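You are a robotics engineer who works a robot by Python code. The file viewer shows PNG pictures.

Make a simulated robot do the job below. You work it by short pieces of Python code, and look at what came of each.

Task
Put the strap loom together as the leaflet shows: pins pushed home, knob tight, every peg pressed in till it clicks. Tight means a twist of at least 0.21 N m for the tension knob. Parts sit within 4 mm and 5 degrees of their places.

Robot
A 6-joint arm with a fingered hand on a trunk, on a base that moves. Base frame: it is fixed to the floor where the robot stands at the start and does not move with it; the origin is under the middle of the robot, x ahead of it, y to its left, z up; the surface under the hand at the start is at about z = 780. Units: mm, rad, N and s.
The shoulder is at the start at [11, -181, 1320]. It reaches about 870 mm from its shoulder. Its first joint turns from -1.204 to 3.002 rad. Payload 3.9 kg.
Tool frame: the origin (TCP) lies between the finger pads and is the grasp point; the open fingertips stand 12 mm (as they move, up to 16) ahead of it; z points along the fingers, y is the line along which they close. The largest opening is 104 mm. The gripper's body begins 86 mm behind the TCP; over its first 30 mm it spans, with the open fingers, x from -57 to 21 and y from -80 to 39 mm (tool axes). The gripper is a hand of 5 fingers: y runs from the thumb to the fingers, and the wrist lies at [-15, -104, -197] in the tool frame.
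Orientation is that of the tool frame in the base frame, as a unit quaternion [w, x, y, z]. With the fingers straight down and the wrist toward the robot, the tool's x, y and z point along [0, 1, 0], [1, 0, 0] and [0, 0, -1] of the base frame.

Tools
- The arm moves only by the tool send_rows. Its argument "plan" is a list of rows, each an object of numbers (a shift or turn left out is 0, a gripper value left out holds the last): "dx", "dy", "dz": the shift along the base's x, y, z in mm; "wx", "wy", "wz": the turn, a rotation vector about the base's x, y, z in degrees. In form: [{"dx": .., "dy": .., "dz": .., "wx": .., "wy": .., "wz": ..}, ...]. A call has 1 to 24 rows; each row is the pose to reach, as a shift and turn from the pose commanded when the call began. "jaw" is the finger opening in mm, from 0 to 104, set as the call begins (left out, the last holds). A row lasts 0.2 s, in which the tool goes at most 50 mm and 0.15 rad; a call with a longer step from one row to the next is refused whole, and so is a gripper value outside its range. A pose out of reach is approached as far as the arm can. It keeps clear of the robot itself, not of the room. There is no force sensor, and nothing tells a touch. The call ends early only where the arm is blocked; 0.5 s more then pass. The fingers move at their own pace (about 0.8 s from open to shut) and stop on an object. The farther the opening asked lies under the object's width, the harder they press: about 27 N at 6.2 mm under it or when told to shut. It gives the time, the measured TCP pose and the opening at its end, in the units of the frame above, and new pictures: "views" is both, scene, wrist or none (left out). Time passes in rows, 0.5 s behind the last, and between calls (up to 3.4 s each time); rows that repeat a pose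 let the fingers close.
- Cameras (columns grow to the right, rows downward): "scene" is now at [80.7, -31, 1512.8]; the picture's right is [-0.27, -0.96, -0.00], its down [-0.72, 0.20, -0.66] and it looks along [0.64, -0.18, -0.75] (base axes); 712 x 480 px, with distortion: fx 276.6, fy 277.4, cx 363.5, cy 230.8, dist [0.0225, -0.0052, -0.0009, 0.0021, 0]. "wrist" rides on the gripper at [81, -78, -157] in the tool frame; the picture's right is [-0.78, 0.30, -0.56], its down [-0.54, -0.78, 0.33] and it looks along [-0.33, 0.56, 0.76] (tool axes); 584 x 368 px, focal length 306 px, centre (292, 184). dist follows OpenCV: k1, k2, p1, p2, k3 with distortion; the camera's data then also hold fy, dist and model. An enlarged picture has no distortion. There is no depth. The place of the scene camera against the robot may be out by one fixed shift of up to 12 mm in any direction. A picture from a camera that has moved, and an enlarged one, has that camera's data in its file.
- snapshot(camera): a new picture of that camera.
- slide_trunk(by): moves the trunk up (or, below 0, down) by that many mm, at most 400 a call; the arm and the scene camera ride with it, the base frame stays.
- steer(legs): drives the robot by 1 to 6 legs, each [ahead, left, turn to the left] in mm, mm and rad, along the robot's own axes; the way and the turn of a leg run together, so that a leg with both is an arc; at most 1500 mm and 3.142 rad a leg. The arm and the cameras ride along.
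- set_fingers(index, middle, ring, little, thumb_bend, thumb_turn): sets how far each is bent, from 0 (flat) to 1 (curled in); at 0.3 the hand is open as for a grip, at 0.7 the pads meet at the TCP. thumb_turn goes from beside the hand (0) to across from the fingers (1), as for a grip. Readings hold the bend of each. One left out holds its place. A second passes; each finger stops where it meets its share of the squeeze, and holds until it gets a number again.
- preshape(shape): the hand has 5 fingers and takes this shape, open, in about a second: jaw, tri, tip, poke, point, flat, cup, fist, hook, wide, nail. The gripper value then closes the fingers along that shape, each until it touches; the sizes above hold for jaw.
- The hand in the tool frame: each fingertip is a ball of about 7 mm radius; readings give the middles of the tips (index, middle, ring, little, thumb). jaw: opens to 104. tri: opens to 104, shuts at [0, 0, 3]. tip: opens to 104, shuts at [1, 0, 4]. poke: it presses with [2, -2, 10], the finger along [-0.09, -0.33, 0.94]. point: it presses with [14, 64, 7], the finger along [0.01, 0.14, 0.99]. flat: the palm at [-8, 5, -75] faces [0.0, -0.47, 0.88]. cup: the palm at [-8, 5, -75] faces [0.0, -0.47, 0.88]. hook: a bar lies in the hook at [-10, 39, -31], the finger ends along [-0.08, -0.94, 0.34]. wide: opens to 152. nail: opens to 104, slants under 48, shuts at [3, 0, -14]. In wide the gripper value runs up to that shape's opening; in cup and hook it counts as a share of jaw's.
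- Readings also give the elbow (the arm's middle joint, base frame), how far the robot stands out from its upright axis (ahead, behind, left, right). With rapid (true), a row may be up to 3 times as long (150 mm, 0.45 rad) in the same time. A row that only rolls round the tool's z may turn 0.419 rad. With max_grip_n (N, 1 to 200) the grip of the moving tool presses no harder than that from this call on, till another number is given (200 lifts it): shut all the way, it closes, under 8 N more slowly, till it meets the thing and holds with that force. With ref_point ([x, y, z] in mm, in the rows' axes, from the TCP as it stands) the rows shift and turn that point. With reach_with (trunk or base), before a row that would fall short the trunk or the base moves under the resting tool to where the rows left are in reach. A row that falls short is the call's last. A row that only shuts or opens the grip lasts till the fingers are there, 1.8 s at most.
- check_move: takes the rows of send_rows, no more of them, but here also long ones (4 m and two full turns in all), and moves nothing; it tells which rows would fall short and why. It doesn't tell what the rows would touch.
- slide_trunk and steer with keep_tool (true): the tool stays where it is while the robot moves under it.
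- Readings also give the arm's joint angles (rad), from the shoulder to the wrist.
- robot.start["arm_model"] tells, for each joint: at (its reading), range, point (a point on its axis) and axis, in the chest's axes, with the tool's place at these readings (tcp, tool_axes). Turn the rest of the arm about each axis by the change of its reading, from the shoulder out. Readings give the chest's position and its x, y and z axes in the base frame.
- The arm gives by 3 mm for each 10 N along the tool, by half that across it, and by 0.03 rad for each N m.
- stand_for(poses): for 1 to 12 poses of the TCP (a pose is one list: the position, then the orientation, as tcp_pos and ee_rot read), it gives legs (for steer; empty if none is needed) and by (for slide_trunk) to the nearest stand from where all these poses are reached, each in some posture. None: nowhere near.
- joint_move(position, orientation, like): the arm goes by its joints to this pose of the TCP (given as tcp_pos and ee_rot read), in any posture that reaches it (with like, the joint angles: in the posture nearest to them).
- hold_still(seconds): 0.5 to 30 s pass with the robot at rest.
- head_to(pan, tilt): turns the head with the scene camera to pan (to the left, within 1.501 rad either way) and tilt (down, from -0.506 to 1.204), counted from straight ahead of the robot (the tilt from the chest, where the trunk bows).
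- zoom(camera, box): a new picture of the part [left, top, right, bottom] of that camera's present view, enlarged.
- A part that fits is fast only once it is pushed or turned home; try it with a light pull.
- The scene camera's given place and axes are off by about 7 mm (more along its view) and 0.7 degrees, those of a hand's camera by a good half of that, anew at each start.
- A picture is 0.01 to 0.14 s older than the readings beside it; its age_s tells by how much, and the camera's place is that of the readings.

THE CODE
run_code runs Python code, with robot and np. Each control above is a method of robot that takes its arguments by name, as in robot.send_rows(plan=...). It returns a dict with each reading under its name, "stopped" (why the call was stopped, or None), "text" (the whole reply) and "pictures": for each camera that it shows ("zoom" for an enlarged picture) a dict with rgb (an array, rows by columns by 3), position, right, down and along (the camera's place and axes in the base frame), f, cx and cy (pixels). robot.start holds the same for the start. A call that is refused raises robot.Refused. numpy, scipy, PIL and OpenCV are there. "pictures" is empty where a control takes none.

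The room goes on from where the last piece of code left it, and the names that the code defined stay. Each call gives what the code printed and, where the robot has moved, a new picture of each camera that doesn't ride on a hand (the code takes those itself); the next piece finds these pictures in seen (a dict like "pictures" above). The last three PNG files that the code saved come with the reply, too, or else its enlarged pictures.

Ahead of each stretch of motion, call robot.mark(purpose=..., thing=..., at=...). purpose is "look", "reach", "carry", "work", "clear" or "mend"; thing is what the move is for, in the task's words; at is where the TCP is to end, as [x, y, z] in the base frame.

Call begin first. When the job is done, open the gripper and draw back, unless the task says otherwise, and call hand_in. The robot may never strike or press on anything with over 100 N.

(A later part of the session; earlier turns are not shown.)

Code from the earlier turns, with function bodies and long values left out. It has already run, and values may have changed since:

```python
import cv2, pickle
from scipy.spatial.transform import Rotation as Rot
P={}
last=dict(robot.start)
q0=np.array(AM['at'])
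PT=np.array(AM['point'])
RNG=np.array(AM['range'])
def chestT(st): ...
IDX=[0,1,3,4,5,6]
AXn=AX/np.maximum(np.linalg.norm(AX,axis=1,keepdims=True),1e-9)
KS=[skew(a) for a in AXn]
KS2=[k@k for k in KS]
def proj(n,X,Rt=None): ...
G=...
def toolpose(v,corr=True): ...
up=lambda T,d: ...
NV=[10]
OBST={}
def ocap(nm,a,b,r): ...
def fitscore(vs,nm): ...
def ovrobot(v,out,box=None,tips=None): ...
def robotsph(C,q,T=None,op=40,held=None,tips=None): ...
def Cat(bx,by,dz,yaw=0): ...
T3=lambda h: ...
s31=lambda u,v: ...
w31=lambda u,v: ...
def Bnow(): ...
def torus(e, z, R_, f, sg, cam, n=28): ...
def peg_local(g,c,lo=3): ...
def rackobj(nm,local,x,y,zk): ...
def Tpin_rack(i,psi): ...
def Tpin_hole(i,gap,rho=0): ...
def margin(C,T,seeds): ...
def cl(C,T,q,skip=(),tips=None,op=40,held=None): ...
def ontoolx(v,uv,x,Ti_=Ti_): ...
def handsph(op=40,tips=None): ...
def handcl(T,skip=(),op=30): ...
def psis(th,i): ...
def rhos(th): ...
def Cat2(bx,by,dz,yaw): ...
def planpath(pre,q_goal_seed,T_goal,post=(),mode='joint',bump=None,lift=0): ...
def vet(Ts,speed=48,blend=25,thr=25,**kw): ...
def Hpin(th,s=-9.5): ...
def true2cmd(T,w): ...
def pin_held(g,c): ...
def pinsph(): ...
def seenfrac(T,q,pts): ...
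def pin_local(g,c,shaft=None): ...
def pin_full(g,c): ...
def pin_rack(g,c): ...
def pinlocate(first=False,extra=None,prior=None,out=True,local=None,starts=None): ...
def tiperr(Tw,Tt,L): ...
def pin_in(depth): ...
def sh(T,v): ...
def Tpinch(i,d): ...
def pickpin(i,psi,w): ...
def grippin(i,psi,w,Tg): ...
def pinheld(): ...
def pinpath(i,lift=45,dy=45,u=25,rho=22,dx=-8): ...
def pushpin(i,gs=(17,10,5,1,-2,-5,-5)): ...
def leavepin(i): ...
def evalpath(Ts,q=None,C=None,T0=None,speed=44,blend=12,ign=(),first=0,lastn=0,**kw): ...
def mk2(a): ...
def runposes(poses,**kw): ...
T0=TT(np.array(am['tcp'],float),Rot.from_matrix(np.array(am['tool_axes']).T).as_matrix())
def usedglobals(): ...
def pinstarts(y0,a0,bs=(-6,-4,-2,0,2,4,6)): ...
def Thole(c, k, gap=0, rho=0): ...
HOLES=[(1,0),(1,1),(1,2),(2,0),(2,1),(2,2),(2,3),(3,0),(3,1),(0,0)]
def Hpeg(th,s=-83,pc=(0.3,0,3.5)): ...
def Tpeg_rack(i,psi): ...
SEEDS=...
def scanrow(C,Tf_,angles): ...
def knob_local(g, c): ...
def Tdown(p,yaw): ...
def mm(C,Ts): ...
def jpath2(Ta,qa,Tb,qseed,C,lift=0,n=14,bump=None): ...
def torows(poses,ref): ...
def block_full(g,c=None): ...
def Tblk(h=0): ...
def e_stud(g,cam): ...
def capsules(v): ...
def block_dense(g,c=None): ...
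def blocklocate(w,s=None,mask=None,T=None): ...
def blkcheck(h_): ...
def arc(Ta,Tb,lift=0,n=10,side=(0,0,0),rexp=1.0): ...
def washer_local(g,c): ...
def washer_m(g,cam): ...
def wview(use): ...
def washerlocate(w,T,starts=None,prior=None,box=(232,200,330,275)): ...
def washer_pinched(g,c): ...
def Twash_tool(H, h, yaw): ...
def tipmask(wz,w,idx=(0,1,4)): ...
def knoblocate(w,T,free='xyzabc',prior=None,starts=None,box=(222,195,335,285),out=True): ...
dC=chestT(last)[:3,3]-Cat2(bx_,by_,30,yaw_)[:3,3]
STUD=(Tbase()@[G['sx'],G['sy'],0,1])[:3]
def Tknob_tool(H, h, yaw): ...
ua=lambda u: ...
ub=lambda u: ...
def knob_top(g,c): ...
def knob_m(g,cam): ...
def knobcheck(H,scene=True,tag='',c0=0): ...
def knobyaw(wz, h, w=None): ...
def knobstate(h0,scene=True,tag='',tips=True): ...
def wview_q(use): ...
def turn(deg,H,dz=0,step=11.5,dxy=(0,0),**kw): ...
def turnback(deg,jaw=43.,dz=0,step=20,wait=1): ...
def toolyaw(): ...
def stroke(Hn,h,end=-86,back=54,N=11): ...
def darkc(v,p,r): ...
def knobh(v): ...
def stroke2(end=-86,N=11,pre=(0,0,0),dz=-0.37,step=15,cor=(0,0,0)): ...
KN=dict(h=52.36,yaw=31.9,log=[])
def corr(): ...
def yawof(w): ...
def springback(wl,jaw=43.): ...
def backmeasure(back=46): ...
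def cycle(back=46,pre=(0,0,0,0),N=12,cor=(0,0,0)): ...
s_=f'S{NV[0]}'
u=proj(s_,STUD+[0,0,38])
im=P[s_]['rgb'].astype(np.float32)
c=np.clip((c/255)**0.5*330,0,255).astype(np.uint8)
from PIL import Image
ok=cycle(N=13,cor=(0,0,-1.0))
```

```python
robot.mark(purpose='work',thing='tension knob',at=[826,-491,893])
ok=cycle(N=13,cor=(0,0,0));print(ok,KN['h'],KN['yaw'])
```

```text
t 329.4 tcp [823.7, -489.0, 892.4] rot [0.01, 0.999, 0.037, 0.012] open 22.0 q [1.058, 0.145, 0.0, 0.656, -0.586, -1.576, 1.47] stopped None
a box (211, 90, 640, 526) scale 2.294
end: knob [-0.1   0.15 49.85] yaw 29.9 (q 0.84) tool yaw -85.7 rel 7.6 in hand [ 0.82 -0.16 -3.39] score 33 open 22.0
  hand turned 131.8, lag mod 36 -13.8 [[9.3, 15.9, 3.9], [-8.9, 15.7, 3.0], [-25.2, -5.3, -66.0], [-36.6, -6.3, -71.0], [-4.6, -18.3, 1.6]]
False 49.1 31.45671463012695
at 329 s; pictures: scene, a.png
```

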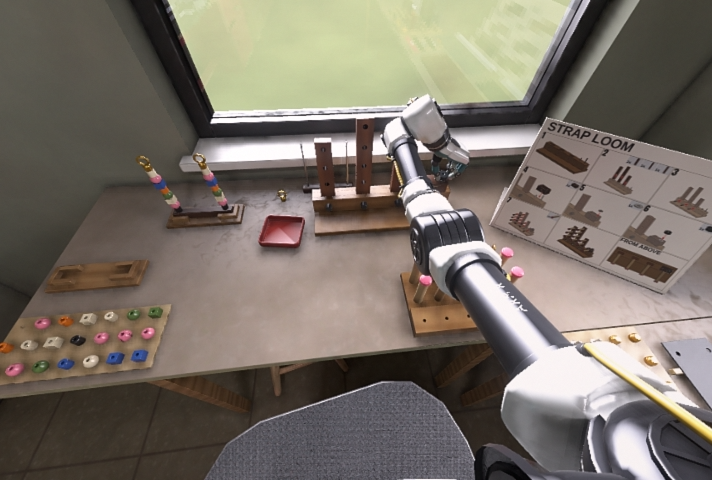

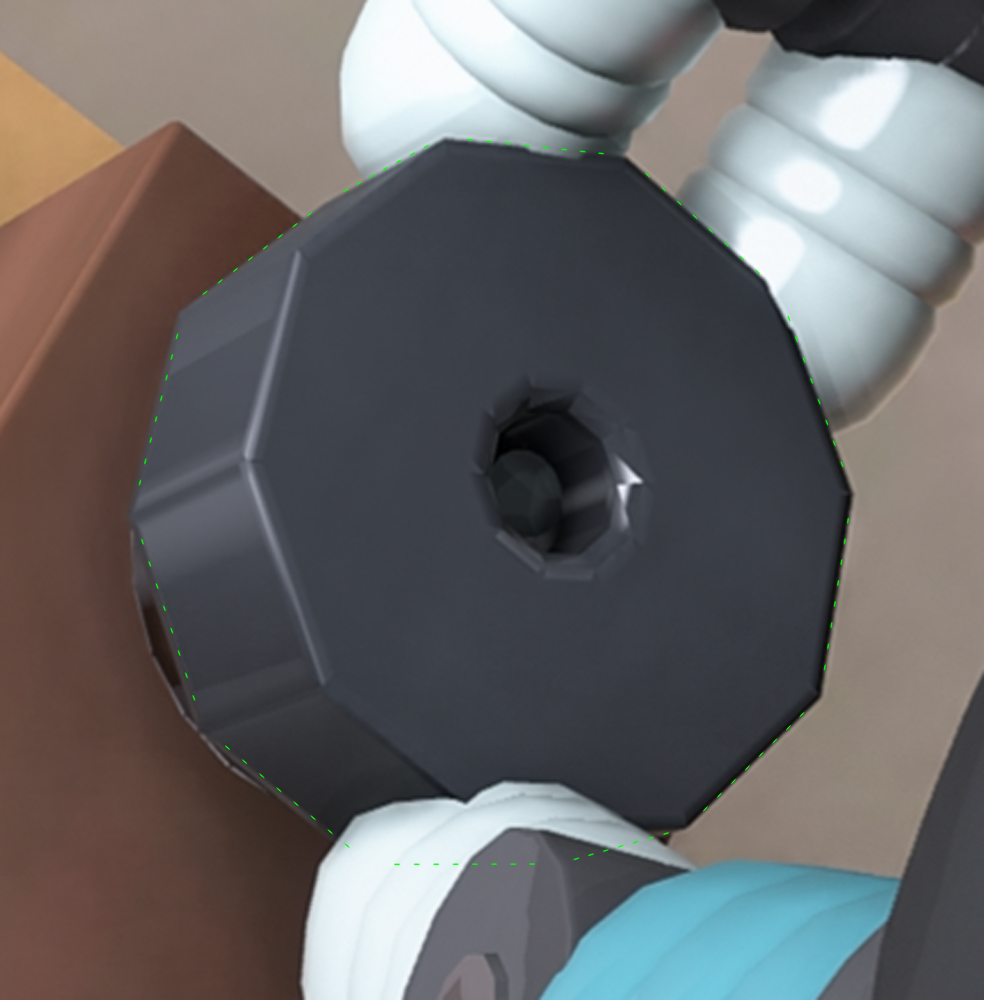

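```python
wl=KN['endw']
w,Tw=springback(wl)
backmeasure()
print(KN['h'],KN['yaw'])
```

```text
t 331.0 tcp [826.8, -490.1, 893.2] rot [0.009, 0.999, 0.038, 0.009] open 43.6 q [1.072, 0.145, 0.0, 0.635, -0.588, -1.574, 1.471] stopped None
a box (222, 108, 649, 544) scale 2.294
open: knob [-0.13  0.2  49.74] yaw 30.2 (q 0.77) tool yaw -85.7 rel 7.9 in hand [-1.2  -1.13 -3.04] score 69 open 43.6
  spring-back -0.03 deg (reading -0.04) -> 0.02 N m shift [ 2.02 -0.76  0.29] dq [ 0.014  0.     0.    -0.021 -0.002  0.002  0.001]
t 333.0 tcp [824.5, -491.0, 894.1] rot [-0.006, 0.373, 0.928, 0.015] open 43.6 q [1.077, 0.503, 0.0, 0.747, 0.848, -1.482, -1.011] stopped None
a box (208, 70, 630, 507) scale 2.288
b box (348, 131, 580, 352) scale 4.000
free: knob [-0.06  0.16 49.34] yaw 30.0 (q 0.81) tool yaw 46.2 rel -16.2 in hand [ 1.77  2.03 -2.38] score 61 open 43.6
  height 48.89 drop 0.21
48.89 29.9991569519043
at 333 s; pictures: scene, a.png, b.png
```

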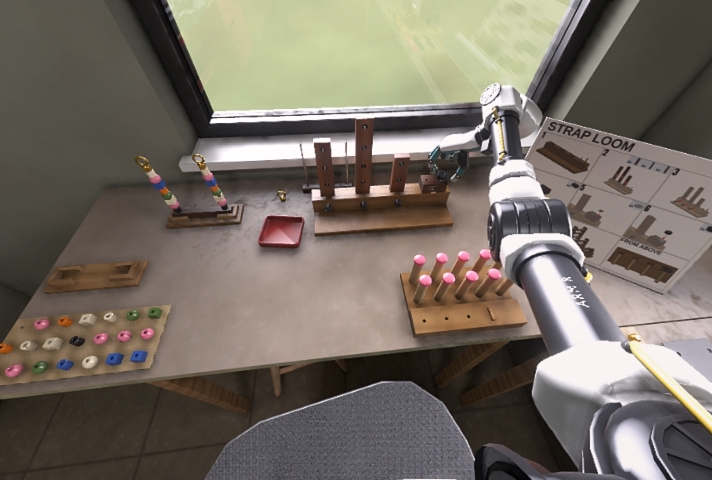

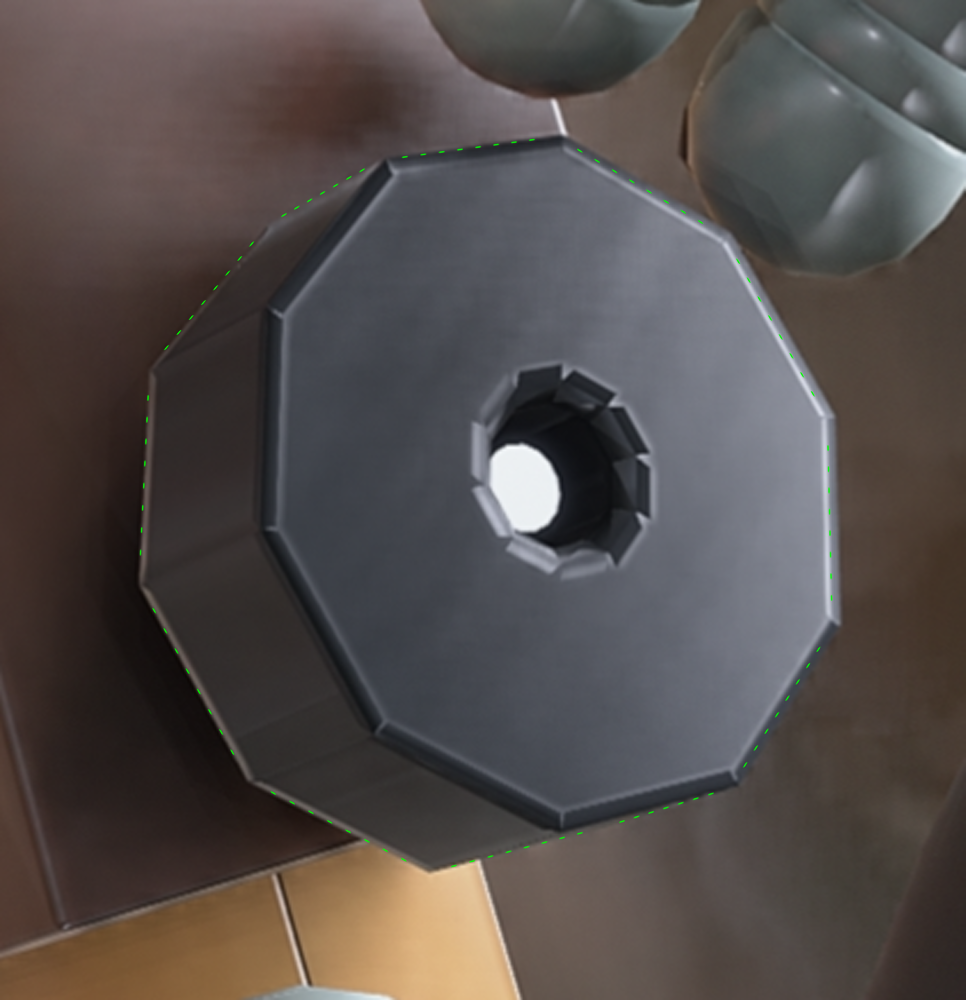

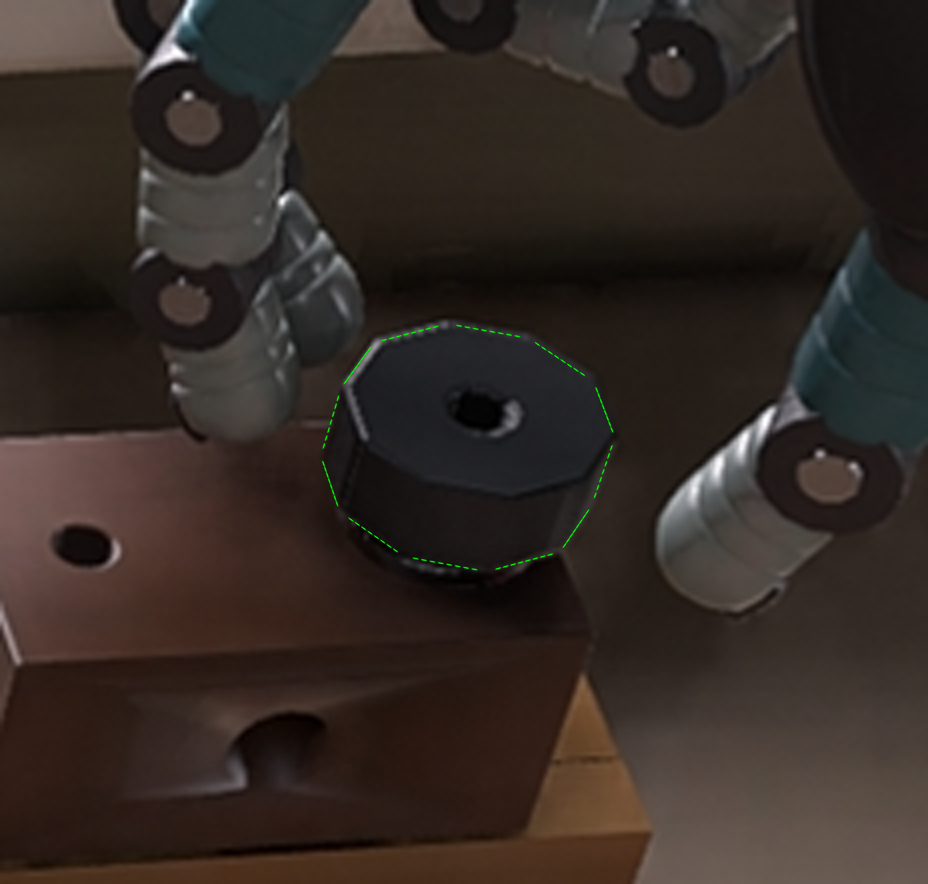

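```python
robot.mark(purpose='work',thing='tension knob',at=[825,-490,893])
y0=toolyaw();k0=KN['yaw']
r=stroke2(end=y0-33,N=19,pre=(0,0,0,0),dz=-0.05,step=11,cor=(0,0,-1.2))
w,Tw,H2=knobstate(KN['h']+0.3,'use','tight:');yk_=np.degrees(np.arctan2(Tw[1,0],Tw[0,0]))
print('hand',y0-toolyaw(),'knob',(k0-yk_+1.5)%36-1.5,last['fingertips'],last['bend'],knobh(f'S{NV[0]}'))
```

```text
t 335.0 tcp [825.2, -491.9, 892.0] rot [-0.002, 0.626, 0.78, 0.016] open 20.7 q [0.782, 0.48, 0.0, 1.225, 0.574, -1.335, -0.253] stopped None
a box (201, 69, 628, 510) scale 2.268
b box (347, 131, 580, 352) scale 4.000
tight: knob [-0.01 -0.03 49.28] yaw 29.3 (q 0.65) tool yaw 12.6 rel 16.8 in hand [ 3.15  0.77 -4.36] score 25 open 20.7
hand 33.59112944327823 knob 0.6523742675781286 [[9.5, 19.4, 3.1], [-8.3, 15.6, 2.4], [-24.1, -7.3, -63.7], [-36.5, -6.8, -68.0], [-4.1, -18.2, 2.4]] [0.61, 0.64, 1.0, 1.0, 0.62, 1.0] (np.float64(48.92), -0.44)
at 335 s; pictures: scene, a.png, b.png
```

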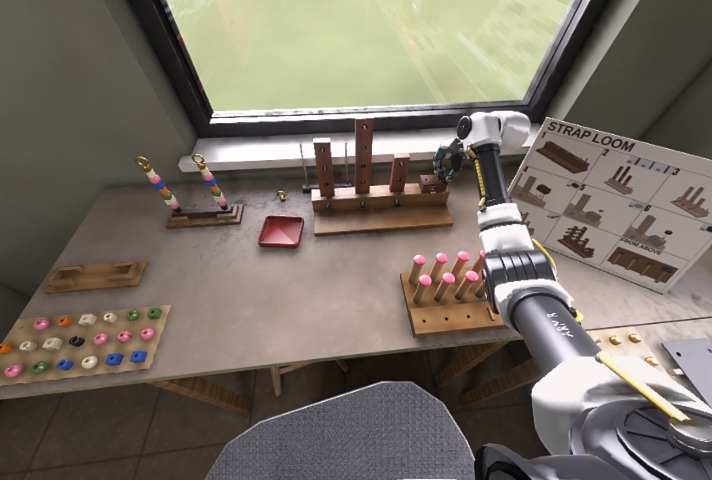

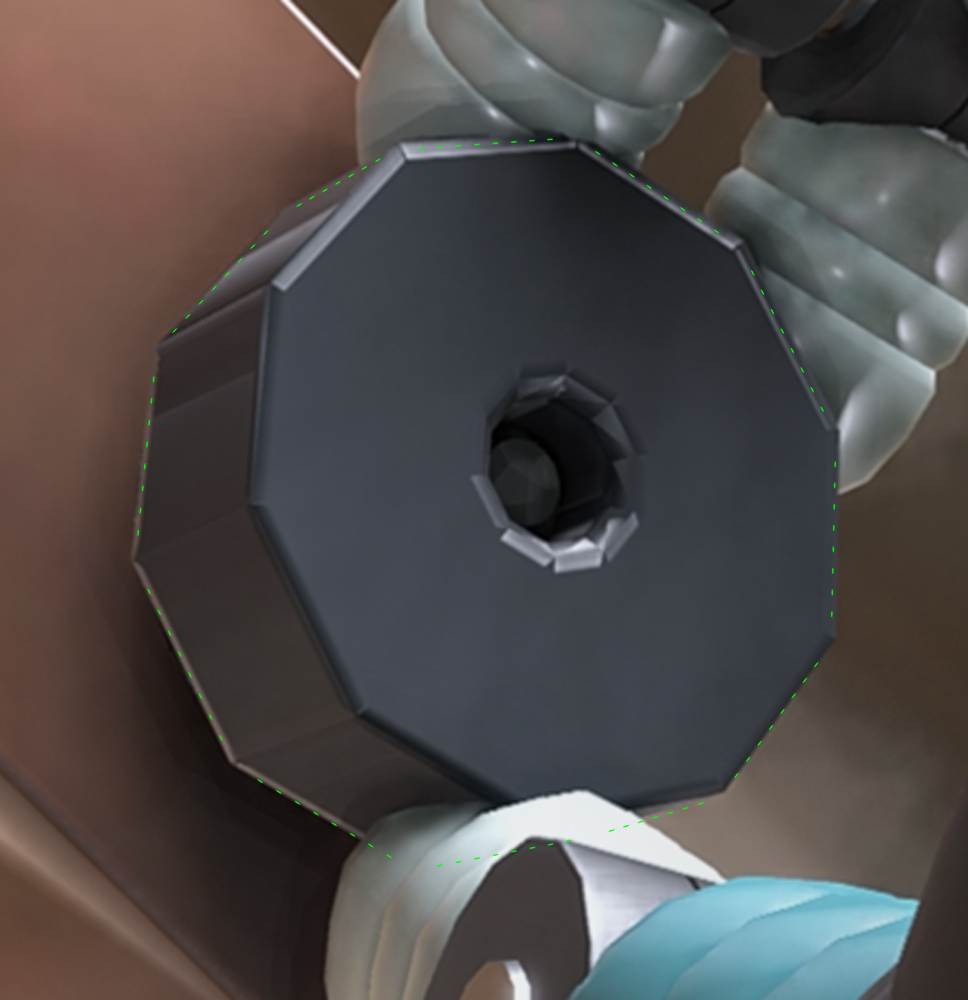

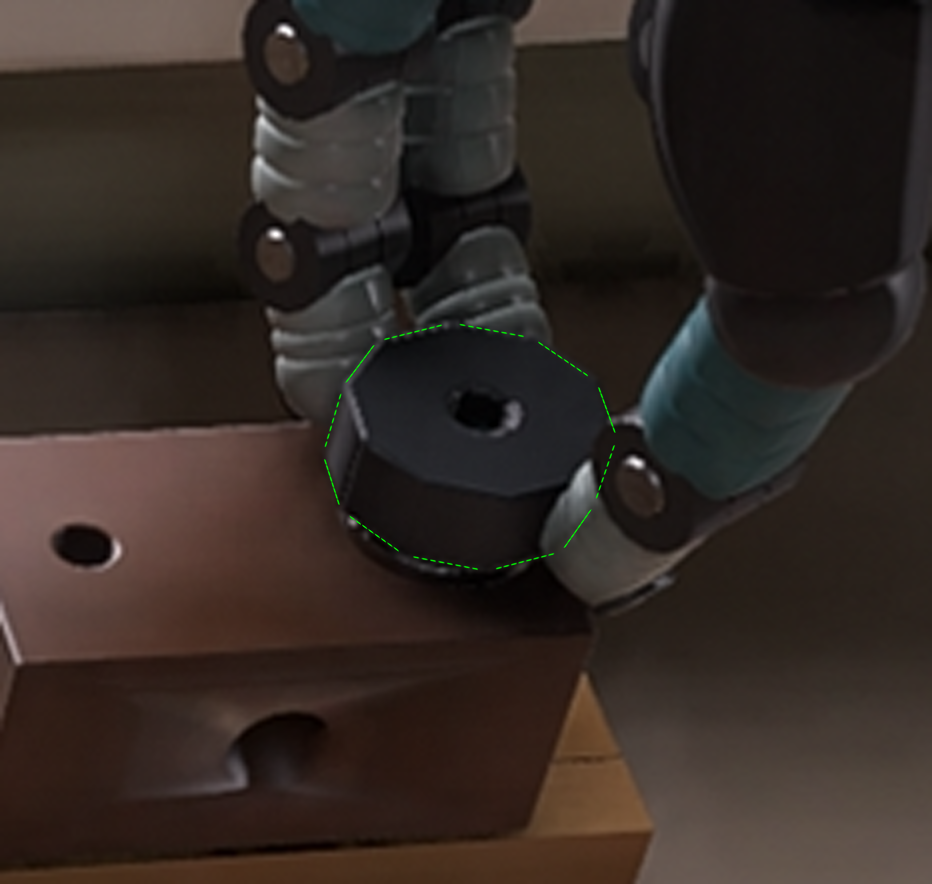

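```python
y0=toolyaw();k0=yk_
r=stroke2(end=y0-45,N=24,pre=(0,),dz=0.0,step=11,cor=(0,0,0))
wl,Tw,H2=knobstate(KN['h']+0.3,'use','tight:');yk_=np.degrees(np.arctan2(Tw[1,0],Tw[0,0]))
print('hand',y0-toolyaw(),'knob',(k0-yk_+1.5)%36-1.5,last['fingertips'],last['bend'],knobh(f'S{NV[0]}'))
```

```text
t 336.9 tcp [820.4, -495.9, 890.8] rot [0.007, 0.877, 0.481, 0.011] open 19.4 q [0.754, 0.298, 0.0, 1.246, -0.103, -1.377, 0.548] stopped None
a box (153, 47, 590, 494) scale 2.237
b box (342, 132, 574, 352) scale 4.000
tight: knob [ 0.21  0.1  48.42] yaw 4.0 (q 0.85) tool yaw -32.5 rel 0.5 in hand [ 8.77 -0.44 -5.09] score 40 open 19.4
hand 45.13392428774641 knob 25.347457885742188 [[8.5, 17.7, 2.4], [-9.2, 7.8, 0.5], [-25.3, -3.3, -66.4], [-36.6, -5.9, -71.2], [-3.0, -16.0, 0.6]] [0.62, 0.71, 1.0, 1.0, 0.62, 1.0] (np.float64(50.93), -10.9)
at 337 s; pictures: scene, a.png, b.png
```

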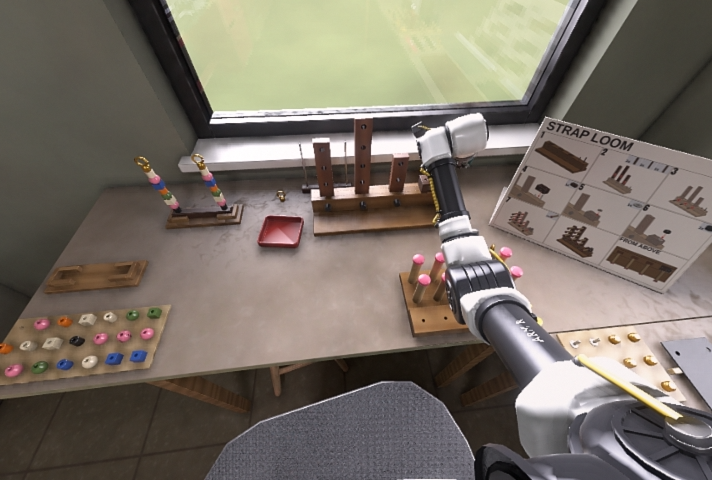

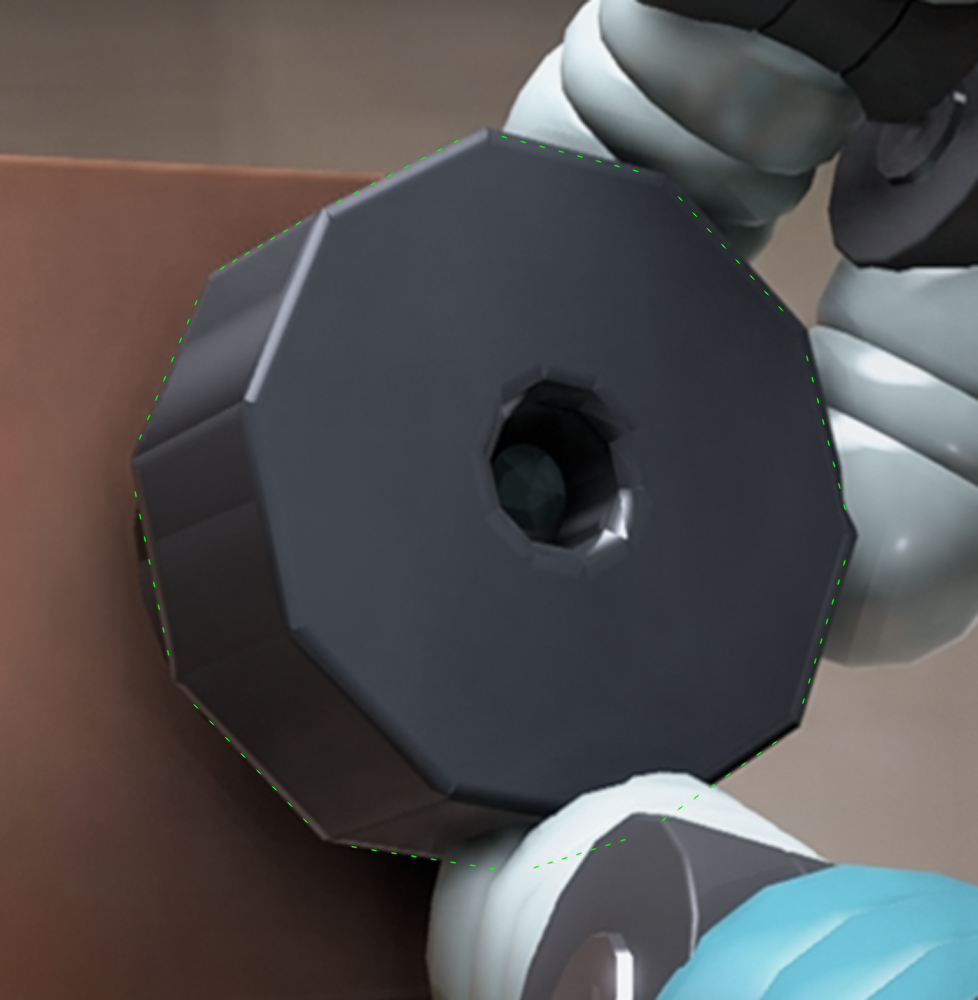

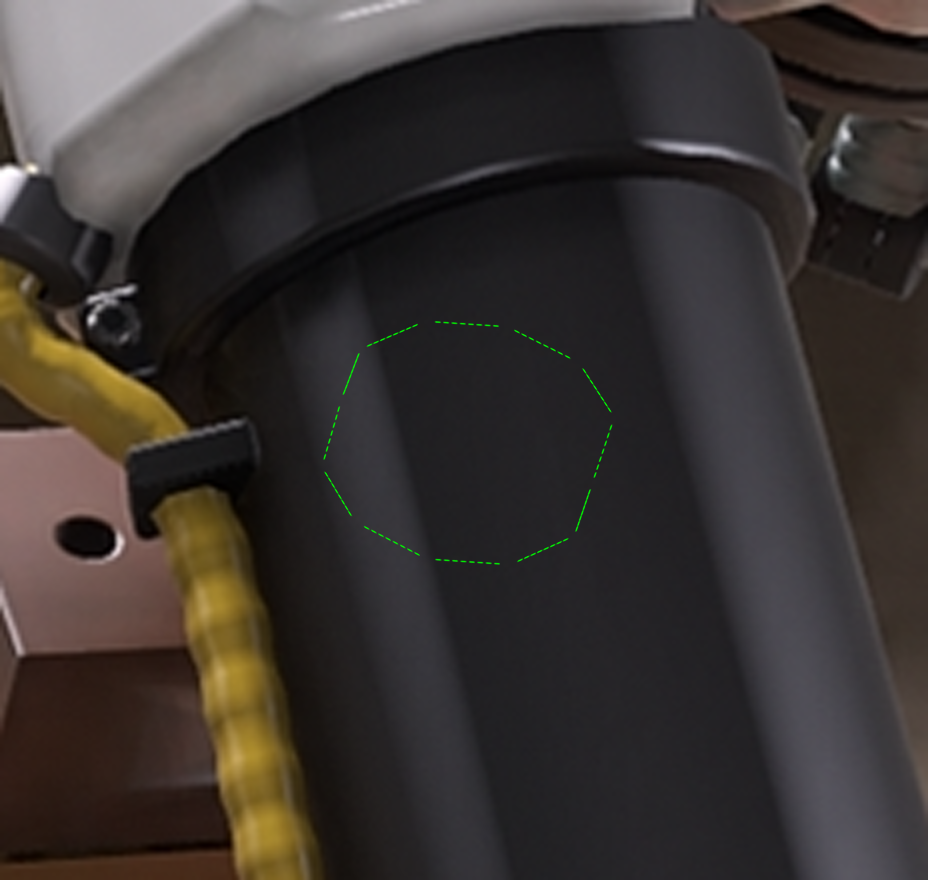

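```python
KN['h']=49.2
print(wl, toolpose(wl)[:3,3], yawof(wl))
w,Tw=springback(wl,jaw=50.)
print(last['fingertips'], yawof(w))
```

```text
W147 [ 822.237 -496.038  889.345] -32.53978380181992
t 338.4 tcp [824.7, -490.1, 891.9] rot [0.006, 0.876, 0.483, 0.014] open 50.5 q [0.761, 0.291, 0.0, 1.243, -0.103, -1.375, 0.55] stopped None
a box (215, 84, 644, 525) scale 2.268
open: knob [-0.1   0.09 49.85] yaw 4.2 (q 0.84) tool yaw -32.3 rel 0.6 in hand [ 0.91  0.11 -4.24] score 68 open 50.5
  spring-back 0.19 deg (reading 0.18) -> -0.11 N m shift [3.45 6.94 2.35] dq [ 0.007 -0.007  0.    -0.003  0.     0.002  0.002]
[[8.4, 31.6, 4.0], [-9.2, 32.4, 4.5], [-24.7, -7.2, -55.0], [-36.2, -8.3, -62.0], [-0.4, -33.0, 3.0]] -32.348801023928786
at 338 s; pictures: scene, a.png
```

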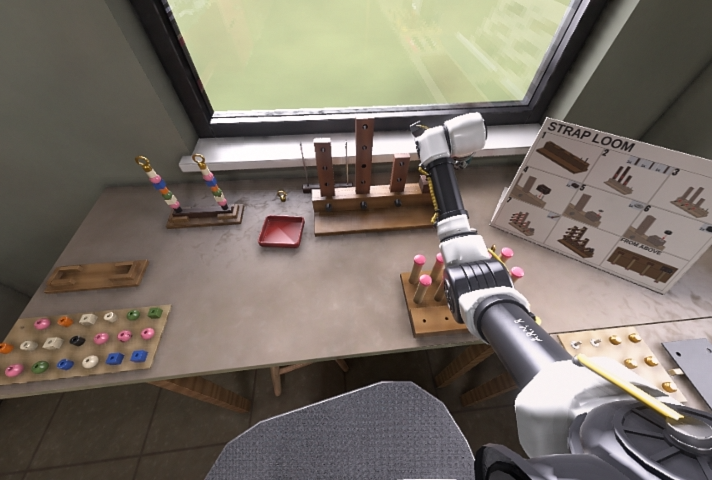

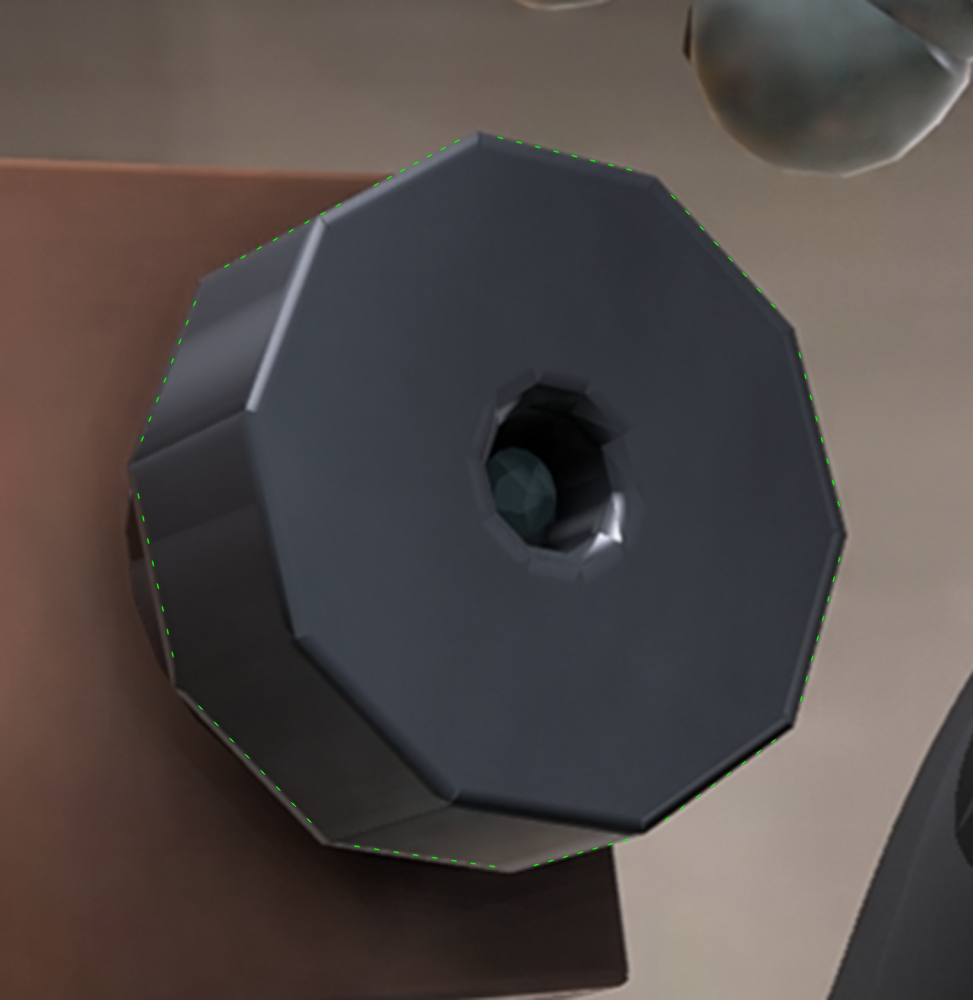

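```python
r=robot.zoom(camera='scene',box=[490,180,610,275]);Image.fromarray(r['pictures']['zoom']['rgb']).resize((1200,950),Image.BICUBIC).save('a.png')
import os;print(sorted(f for f in os.listdir('.'))[:60], [k for k in P if not k.startswith('W')][:200])
```

```text
['.link', '.mark', '.new', '.shown', 'W0.png', 'W1.png', 'W2.png', 'W4.png', 'W5.png', 'a.png', 'b.png', 'c.png', 'now.json', 'pics', 'printed.txt', 's0_base.png', 's0_rack.png', 'w0_base.png', 'w0_rack.png', 'w0_rack2.png', 'wash1.png', 'wash1s.png'] ['s0_base', 's0_rack', 'w0_base', 's0_p1', 's0_p3', 's0_p2', 's0', 'w0', 'w0_rack', 'w0_rack2', 'S0', 'S1', 'a', 'b', 'S2', 'S3', 'S4', 'S7', 'S8', 'S9', '_t', 'S11', 'S12', 'S13', 'S14', 'S22', 'S23', 'S24', 'S25', 'S26', 'Sp3', 'zz', 'S30', 'S31', 'S32', 'S35', 'S36', 'S38', 'S39', 'S40', 'S41', 'S42', 'c', 'wash1', 'wash1s', 'SR1', 'wash2', 'wash3', 'SL', 'SP', 'SA', 'S79', 'S85', 'S91', 'SB', 'S99', 'S101', 'S103', 'S105', 'S107', 'S109', 'S111', 'S114', 'S116', 'S118', 'S122', 'S125', 'S128', 'S131', 'S134', 'S137', 'S140', 'S144', 'S146', 'S148']
at 338 s; pictures: a.png
```

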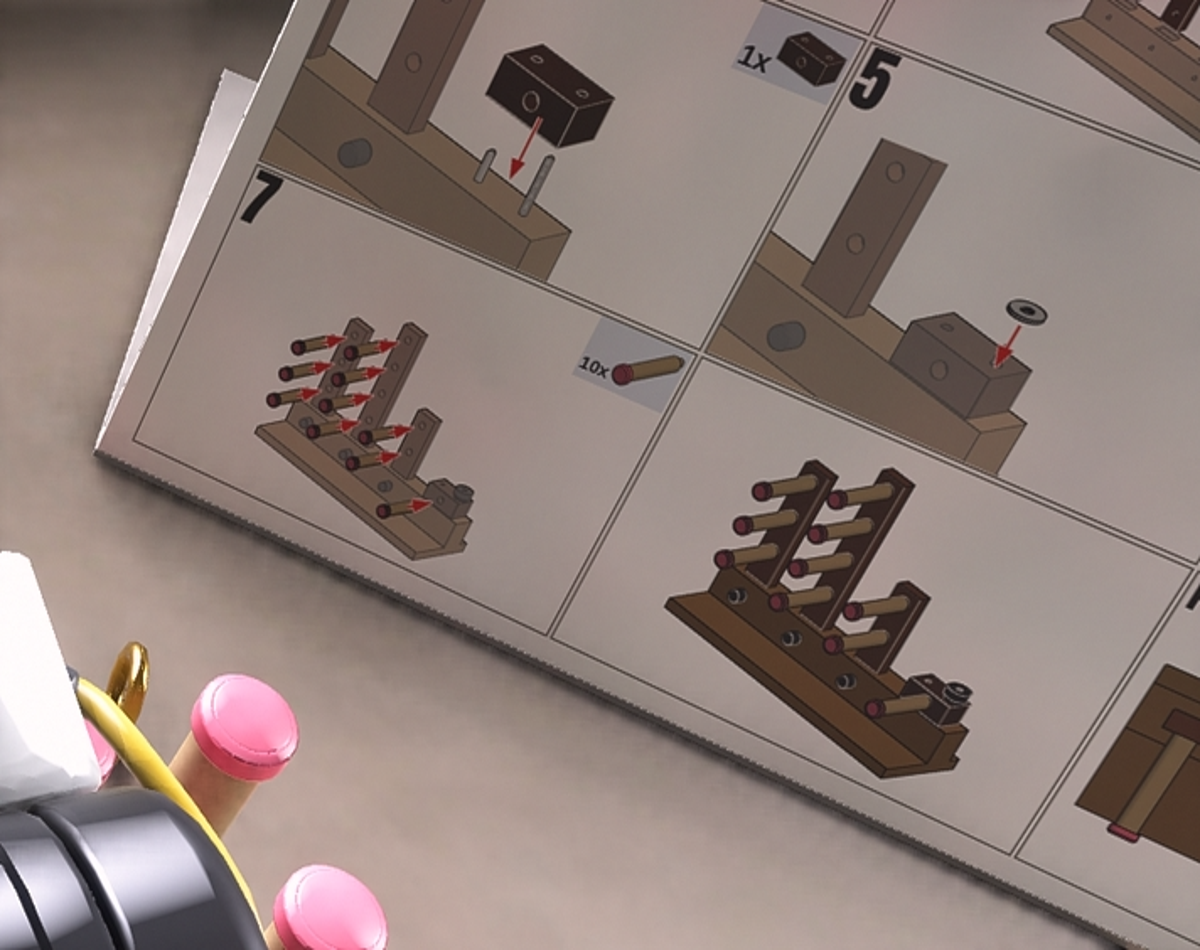

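```python
import time
print(last['time'], last['tcp_pos'], last['opening'], last['joint angles'], last['robot x, y, heading'], last['chest position'])
print({k:v for k,v in last.items() if k not in('text',)})
for k,o in OBST.items():
    if o[0]=='b':
        T=np.linalg.inv(o[1]);print(k,(T@np.r_[o[2],1])[:3].round(0),o[3].round(0),round(np.degrees(np.arctan2(T[1,0],T[0,0]))))
    elif not k.startswith(('peg','cap')): print(k,o[1].round(0),o[2].round(0),o[3])
print(os.cpu_count())
```

```text
338.4 [824.7, -490.1, 891.9] 50.5 [0.761, 0.291, 0.0, 1.243, -0.103, -1.375, 0.55] [152.8, -138.8, 0.115] [140.8, -141.1, 1207.0]
{'stopped': None, 'time': 338.4, 'tcp_pos': [824.7, -490.1, 891.9], 'ee_rot': [0.006, 0.876, 0.483, 0.014], 'opening': 50.5, 'shape': 'tri', 'bend': [0.51, 0.51, 0.95, 0.96, 0.5, 1.0], 'fingertips': [[8.4, 31.6, 4.0], [-9.2, 32.4, 4.5], [-24.7, -7.2, -55.0], [-36.2, -8.3, -62.0], [-0.4, -33.0, 3.0]], 'joint angles': [0.761, 0.291, 0.0, 1.243, -0.103, -1.375, 0.55], 'elbow': [436.3, -382.7, 982.0], 'trunk travel left (down, up)': [-312.0, 146.0], 'robot x, y, heading': [152.8, -138.8, 0.115], 'stands out': [681.0, 315.0, 285.0, 489.0], 'chest position': [140.8, -141.1, 1207.0], 'chest axes': [[0.9917, 0.1144, -0.0592], [-0.1144, 0.9934, 0.0029], [0.0592, 0.0039, 0.9982]], 'head pan, tilt': [-0.274, 0.838], 'pictures': {'scene': {'position': array([  80.7,  -31. , 1512.8]), 'right': array([-0.27 , -0.963, -0.003]), 'down': array([-0.719,  0.204, -0.665]), 'along': array([ 0.641, -0.178, -0.747]), 'f': 276.6, 'cx': 363.5, 'cy': 230.8, 'fy': 277.4, 'dist': array([ 0.022, -0.005, -0.001,  0.002,  0.   ]), 'model': 'radial', 'age_s': 0.053, 'rgb': array([[[88, 87, 77],
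        [89, 87, 78],
        [89, 86, 77],
        ...,
        [72, 71, 60],
        [74, 72, 61],
        [74, 73, 62]],

       [[89, 87, 77],
        [89, 87, 77],
        [89, 87, 77],
        ...,
        [73, 72, 61],
        [73, 71, 61],
        [74, 72, 63]],

       [[89, 87, 77],
        [89, 87, 77],
        [89, 86, 76],
        ...,
        [72, 71, 61],
        [73, 71, 61],
        [74, 71, 62]],

       ...,

       [[92, 86, 79],
        [91, 86, 79],
        [92, 86, 80],
        ...,
        [81, 80, 88],
        [80, 79, 87],
        [82, 80, 89]],

       [[94, 87, 80],
        [93, 86, 79],
        [93, 86, 80],
        ...,
        [80, 79, 87],
        [81, 80, 88],
        [82, 79, 89]],

       [[93, 86, 78],
        [92, 84, 78],
        [92, 84, 79],
        ...,
        [80, 79, 87],
        [80, 78, 87],
        [81, 77, 87]]], shape=(480, 712, 3), dtype=uint8)}, 'wrist': {'position': array([ 343.8, -360.6, 1137.9]), 'right': array([ 0.296, -0.777,  0.556]), 'down': array([-0.777, -0.534, -0.333]), 'along': array([ 0.556, -0.334, -0.761]), 'f': 306.5, 'cx': 292.0, 'cy': 184.0, 'age_s': 0.037, 'rgb': array([[[139, 132, 129],
        [139, 132, 129],
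        [139, 131, 128],
        ...,
        [165, 175, 139],
        [163, 173, 138],
        [165, 174, 140]],

       [[139, 131, 128],
        [139, 131, 128],
        [140, 131, 129],
        ...,
        [163, 174, 138],
        [164, 174, 139],
        [164, 173, 139]],

       [[140, 133, 129],
        [140, 132, 129],
        [140, 131, 128],
        ...,
        [163, 175, 139],
        [164, 175, 140],
        [166, 176, 141]],

       ...,

       [[ 26,  24,  21],
        [ 25,  22,  19],
        [ 24,  21,  18],
        ...,
        [ 28,  29,  31],
        [ 29,  31,  34],
        [ 33,  36,  40]],

       [[ 25,  23,  20],
        [ 25,  23,  19],
        [ 25,  23,  19],
        ...,
        [ 28,  29,  32],
        [ 32,  33,  37],
        [ 41,  41,  47]],

       [[ 27,  26,  23],
        [ 25,  24,  20],
        [ 26,  25,  20],
        ...,
        [ 30,  31,  33],
        [ 37,  37,  41],
        [ 46,  46,  52]]], shape=(368, 584, 3), dtype=uint8)}}, 'arm_model': {'at': [-0.38101, 1.35856, 0.0, 2.01743, 0.81908, -0.75817, 0.66131], 'range': [[-1.15192, 2.96706], [-0.40143, 2.56563], [0.0, 0.0], [0.03491, 2.51327], [-2.86234, 2.86234], [-2.00713, 2.00713], [-3.00197, 3.00197]], 'point': [[40.0, -106.3, 1.5], [40.0, -176.0, 1.8], [32.2, -273.1, -17.2], [41.8, -499.8, -72.7], [136.1, -485.3, -107.2], [345.9, -447.1, -136.0], [379.2, -447.3, -179.8]], 'axis': [[0.0, -1.0, 0.004], [-0.9283, 0.0015, 0.3718], [0.0, 0.0, 0.0], [0.3635, -0.207, 0.9083], [0.8711, 0.4212, -0.2526], [0.4895, -0.7865, 0.3767], [0.605, -0.0048, -0.7962]], 'slides': [False, False, False, False, False, False, False], 'tcp': [451.1, -433.3, -332.9], 'tool_axes': [[-0.0006, 1.0, -0.0065], [1.0, 0.0007, 0.004], [0.004, -0.0065, -1.0]]}, "joints allow a turn about the tool's z of":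 [1.047, -1.396]}
table [ 770. -388.  763.] [350. 930.  18.] -3
sidetable [ -90. -945.  763.] [510. 355.  18.] 0
beam [ 835. -316.  814.] [ 22. 200.  33.] -3
foot [ 807. -315.  788.] [ 70. 200.   8.] -3
stud [ 826. -488.  847.] [ 826. -488.  895.] 3
rack [ 535. -441.  788.] [ 50. 125.   8.] -3
tray [765. -20. 791.] [50. 55. 11.] -8
post1 [ 843. -162.  910.] [112.  20.   9.] 180
beadR [857. 130. 790.] [857. 130. 985.] 15
beadL [868. 254. 790.] [870. 254. 982.] 17
beadstand [860. 192. 797.] [30. 92. 16.] -5
rod1 [ 929. -104.  790.] [ 929. -104.  945.] 3
rod2 [ 918. -226.  790.] [ 918. -226.  945.] 3
sill [1070. -260.  845.] [100. 505.  20.] -3
wall [1111.   44. 1000.] [ 100. 1250. 1000.] -3
leaflet [ 634. -828.  913.] [210. 150.   6.] -130
beadboard [520. 385. 795.] [ 70. 165.  14.] -4
post3 [ 833. -362.  882.] [84. 20.  9.] 180
post2 [ 838. -261.  938.] [139.  20.   9.] 180
cap0 [ 564. -342.  892.] [11. 11.  4.] 0
cap1 [ 561. -392.  892.] [11. 11.  4.] 0
cap2 [ 559. -442.  892.] [11. 11.  4.] 0
cap3 [ 556. -492.  892.] [11. 11.  4.] 0
cap4 [ 553. -542.  892.] [11. 11.  4.] 0
cap5 [ 514. -340.  892.] [11. 11.  4.] 0
cap6 [ 512. -390.  892.] [11. 11.  4.] 0
cap7 [ 509. -440.  892.] [11. 11.  4.] 0
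cap8 [ 506. -489.  892.] [11. 11.  4.] 0
cap9 [ 504. -539.  892.] [11. 11.  4.] 0
rack2 [ 457. -437.  795.] [ 28. 125.  14.] -3
pinH0 [ 821. -161.  822.] [ 814. -160.  822.] 9
pinH1 [ 816. -260.  822.] [ 809. -260.  822.] 9
pinH2 [ 810. -360.  822.] [ 803. -360.  822.] 9
block [ 827. -466.  862.] [35. 20. 16.] -93
rib [ 452. -486.  813.] [16.  3.  4.] 0
2
at 338 s; pictures: none, as the robot has not moved
```

```python
print(IDX)
ocap('knob',STUD+[0,0,38],STUD+[0,0,42],17.5)
Hp=Hpeg(0);Hpi=np.linalg.inv(Hp);print(Hp)
def pegskip(gone): return [f'peg{i}' for i in gone]+[f'cap{i}' for i in gone]
psis=list(range(-90,91,15))
print('psi   ',psis)
for op in(36,42):
  for i,gone in [(0,[0]),(1,[0,1]),(5,[5]),(6,[5,6]),(6,[0,1,2,3,4,5,6]),(6,[0,1,5,6]),(1,[0,5,1]),(4,[4]),(3,[3,4]),(8,[8,9]),(8,[3,4,8,9])]:
    print(op,i,gone,[min(handcl(up(Tpeg_rack(i,p)@Hpi,dz),pegskip(gone),op)[0] for dz in(0,10)) for p in psis])
```

```text
[0, 1, 3, 4, 5, 6]
[[ 1.     0.     0.    -0.001]
 [ 0.     1.     0.    -0.081]
 [ 0.     0.     1.    85.938]
 [ 0.     0.     0.     1.   ]]
psi    [-90, -75, -60, -45, -30, -15, 0, 15, 30, 45, 60, 75, 90]
36 0 [0] [-5, -4, 3, 8, 0, -4, -5, -4, 3, 0, -7, -9, -8]
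36 1 [0, 1] [-5, -4, 2, 8, 0, -4, -5, -4, 2, 0, -8, -9, -8]
36 5 [5] [-8, -8, -5, 5, 0, -4, -5, -4, 3, 8, 0, -4, -5]
36 6 [5, 6] [-8, -8, -5, 5, 0, -4, -5, -4, 3, 8, 0, -4, -5]
36 6 [0, 1, 2, 3, 4, 5, 6] [15, 17, 17, 8, 0, -4, -5, -4, 3, 11, 20, 28, 25]
36 6 [0, 1, 5, 6] [15, 17, 17, 8, 0, -4, -5, -4, 3, 10, 14, 22, 25]
36 1 [0, 5, 1] [-5, -4, 2, 8, 0, -4, -5, -4, 2, 0, -8, -9, -8]
36 4 [4] [-5, -4, 2, -1, -8, -10, -8, -9, -5, 0, -8, -9, -8]
36 3 [3, 4] [-5, -4, 3, 0, -7, -9, -8, -8, -5, 0, -7, -9, -8]
36 8 [8, 9] [-8, -8, -5, 0, -8, -9, -8, -8, -5, 5, 0, -4, -5]
36 8 [3, 4, 8, 9] [18, 9, 6, 0, -8, -9, -8, -8, -5, 5, 10, 12, 15]
42 0 [0] [-6, -5, 2, 8, -1, -5, -6, -5, 2, 0, -9, -11, -9]
42 1 [0, 1] [-6, -5, 2, 8, -1, -5, -6, -5, 2, 0, -9, -11, -9]
42 5 [5] [-9, -10, -5, 5, -1, -5, -6, -5, 2, 8, -1, -5, -6]
42 6 [5, 6] [-9, -10, -5, 5, -1, -5, -6, -5, 2, 8, -1, -6, -6]
42 6 [0, 1, 2, 3, 4, 5, 6] [15, 17, 17, 8, -1, -5, -6, -5, 2, 12, 21, 29, 26]
42 6 [0, 1, 5, 6] [15, 17, 17, 8, -1, -5, -6, -5, 2, 9, 14, 22, 26]
42 1 [0, 5, 1] [-6, -5, 2, 8, -1, -5, -6, -5, 2, 0, -9, -11, -9]
42 4 [4] [-7, -6, 2, 0, -9, -11, -9, -10, -5, 1, -9, -11, -9]
42 3 [3, 4] [-6, -5, 2, 0, -9, -11, -9, -10, -5, 0, -9, -11, -9]
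42 8 [8, 9] [-9, -10, -5, 0, -9, -11, -9, -10, -5, 5, -1, -5, -6]
42 8 [3, 4, 8, 9] [18, 9, 5, 0, -9, -11, -9, -10, -5, 5, 10, 12, 15]
at 338 s; pictures: none, as the robot has not moved
```

```python
def fkJb(Q):
    n=len(Q);R=np.tile(np.eye(3),(n,1,1));t=np.zeros((n,3));ps=np.empty((n,6,3));ax=np.empty((n,6,3))
    for k,i in enumerate(IDX):
        ps[:,k]=R@PT[i]+t;ax[:,k]=R@AXn[i];a=(Q[:,i]-q0[i])[:,None,None]
        Ri=np.eye(3)+np.sin(a)*KS[i]+(1-np.cos(a))*KS2[i]
        t=t+np.einsum('nij,nj->ni',R,PT[i]-Ri@PT[i]);R=R@Ri
    p=R@T0[:3,3]+t;Rr=R@T0[:3,:3]
    J=np.concatenate([np.cross(ax,p[:,None]-ps)/200,ax],2).transpose(0,2,1)
    return p,Rr,J,ps,ax
def ikb(Tc,Q,it=22):
    Q=Q.copy();act=np.arange(len(Q));err=np.full(len(Q),9.)
    for k in range(it):
        p,R,J,_,_=fkJb(Q[act]);e=np.c_[(Tc[act,:3,3]-p)/200,Rot.from_matrix(Tc[act,:3,:3]@R.transpose(0,2,1)).as_rotvec()]
        n=np.linalg.norm(e,axis=1);err[act]=n;go_=n>5e-4;act=act[go_]
        if not len(act): break
        J,e,n=J[go_],e[go_],n[go_]
        dq=np.einsum('nji,nj->ni',J,np.linalg.solve(J@J.transpose(0,2,1)+(1e-4+0.02*n)[:,None,None]*np.eye(6),e[...,None])[...,0])
        m=np.abs(dq).max(1,keepdims=True);dq*=np.minimum(1,0.4/np.maximum(m,1e-9))
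        Q[np.ix_(act,IDX)]=np.clip(Q[np.ix_(act,IDX)]+dq,RNG[IDX,0],RNG[IDX,1])
    return Q,err*200
def margb(Q,err):
    p,R,J,ps,ax=fkJb(Q);sv=np.linalg.svd(J,compute_uv=False)[:,-1];dt=np.linalg.det(J)
    m=np.minimum(np.minimum(np.minimum(Q-RNG[:,0],RNG[:,1]-Q)[:,[0,3,4,5,6]].min(1)*0.8,Q[:,1]+0.15),sv)
    return np.where((err<0.5)&(dt<0),m,-1),ps,ax
def solveall(C,Ts,seeds=SEEDS):
    Ts=np.array(Ts);Tc=np.linalg.inv(C)@Ts;ns=len(seeds)
    Q,e=ikb(np.repeat(Tc,ns,0),np.tile(np.array(seeds,float),(len(Ts),1)));m=margb(Q,e)[0].reshape(len(Ts),ns);j=m.argmax(1)
    return m.max(1),Q.reshape(len(Ts),ns,7)[np.arange(len(Ts)),j]
def Cst(bx,by,dz,yaw):
    Cc=Cat2(bx,by,dz,yaw);Cc[:3,3]+=dC;return Cc
print(Cst(152.8,-138.8,-110,0.115),chestT(last))
PSI=[-45,45];RHO=[90,105,120,135,150,165,180]
Tp=[Tpeg_rack(i,p)@Hpi for p in PSI for i in range(10)]
Ti=[Thole(c,k,10,r)@Hpi for r in RHO for c,k in HOLES]
def table(st):
    m,Q=solveall(Cst(*st),Tp+Ti);m=m.reshape(-1,10);Q=Q.reshape(-1,10,7);print(st)
    for nm,a,b in zip(['psi%d'%p for p in PSI]+['rho%d'%p for p in RHO],m,Q): print('%7s'%nm,' '.join('   .   ' if x<0 else '%2d %+3d '%(x*100,round(q[4]*10)) for x,q in zip(a,b)))
t0=time.time();table((150,0,-50,0.12));print(time.time()-t0);table((152,-139,-110,0.115));table((130,-40,0,0.0))
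```

```text
[[   0.992   -0.115    0.058  138.454]
 [   0.115    0.993    0.007 -143.257]
 [  -0.058    0.       0.998 1205.5  ]
 [   0.       0.       0.       1.   ]] [[   0.992   -0.114    0.059  140.8  ]
 [   0.114    0.993    0.004 -141.1  ]
 [  -0.059    0.003    0.998 1207.   ]
 [   0.       0.       0.       1.   ]]
(150, 0, -50, 0.12)
 psi-45    .     5  -7     .     8  -3  10 +22     .       .       .       .       .   
  psi45    .       .       .       .       .       .       .       .       .       .   
  rho90    .       .       .     8  -1   7  -1   6  +0   6  +0  15  +2  20  +2  14  +4 
 rho105  2  -1   0  -1     .    18  +2  21  +2  25  +2  28  +3  22  +5  32  +5   9  +9 
 rho120 11  +2  11  +2  10  +1  27  +5  35  +4  35  +5  28  +5  25  +8  30  +8     .   
 rho135 21  +5  21  +4  22  +4  31  +7  35  +7  35  +7  29  +7  17 +12  20 +11  10 +20 
 rho150 30  +7  31  +6  33  +6  22 +11  26 +10  29  +9  30  +8     .    12 +17  23 +23 
 rho165 22 +11  27  +9  32  +8  13 +16  16 +14  18 +12  21 +10   5 +23     .    23 +25 
 rho180 12 +16  18 +13  23 +10     .     6 +21   7 +17  10 +13  12 +26   7 +27  15 +26 
0.058800697326660156
(152, -139, -110, 0.115)
 psi-45 12  +9     .       .       .       .     0  +8     .       .       .       .   
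  psi45 14  +0     .       .       .       .       .       .       .     0 +18   2 +18 
  rho90    .       .       .       .       .       .       .     0  -1     .    19  +1 
 rho105    .       .       .       .       .       .       .    16  +1  17  +1  34  +3 
 rho120    .       .       .       .       .       .       .    31  +4  28  +4  35  +6 
 rho135    .       .       .     3  +3   1  +2   0  +2     .    37  +6  28  +6  24  +9 
 rho150    .       .       .    14  +5  13  +5  12  +4  12  +4  30  +8  30  +8  12 +14 
 rho165    .       .       .    22  +8  22  +7  22  +6  17  +5  20 +12  24 +10     .   
 rho180    .       .       .    23 +11  28  +9  25  +7  19  +7  10 +17  12 +13   3 +28 
(130, -40, 0, 0.0)
 psi-45 41 +10  39 +11  36 +13  32 +14  27 +14  34 +10  32 +12  28 +14  26 +16  25 +17 
  psi45    .       .       .       .       .       .       .       .       .       .   
  rho90    .       .       .       .       .       .       .       .       .       .   
 rho105    .       .       .       .     0  +1   2  +1   3  +0     .     1  +4     .   
 rho120    .       .       .     2  +4   9  +4  14  +3  17  +3     .     7  +7   3 +12 
 rho135    .       .       .     4  +7  16  +6  25  +6  27  +5     .    10 +10  13 +16 
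 rho150  4  +8   4  +7   1  +6   2 +11  19  +9  32  +8  37  +8     .     6 +14  19 +19 
 rho165    .    12 +10   9  +8     .    16 +13  27 +11  31 +10   2 +19     .     6 +21 
 rho180    .    12 +14  16 +11     .     4 +17  20 +15  23 +13  10 +22     .       .
at 338 s; pictures: none, as the robot has not moved
```

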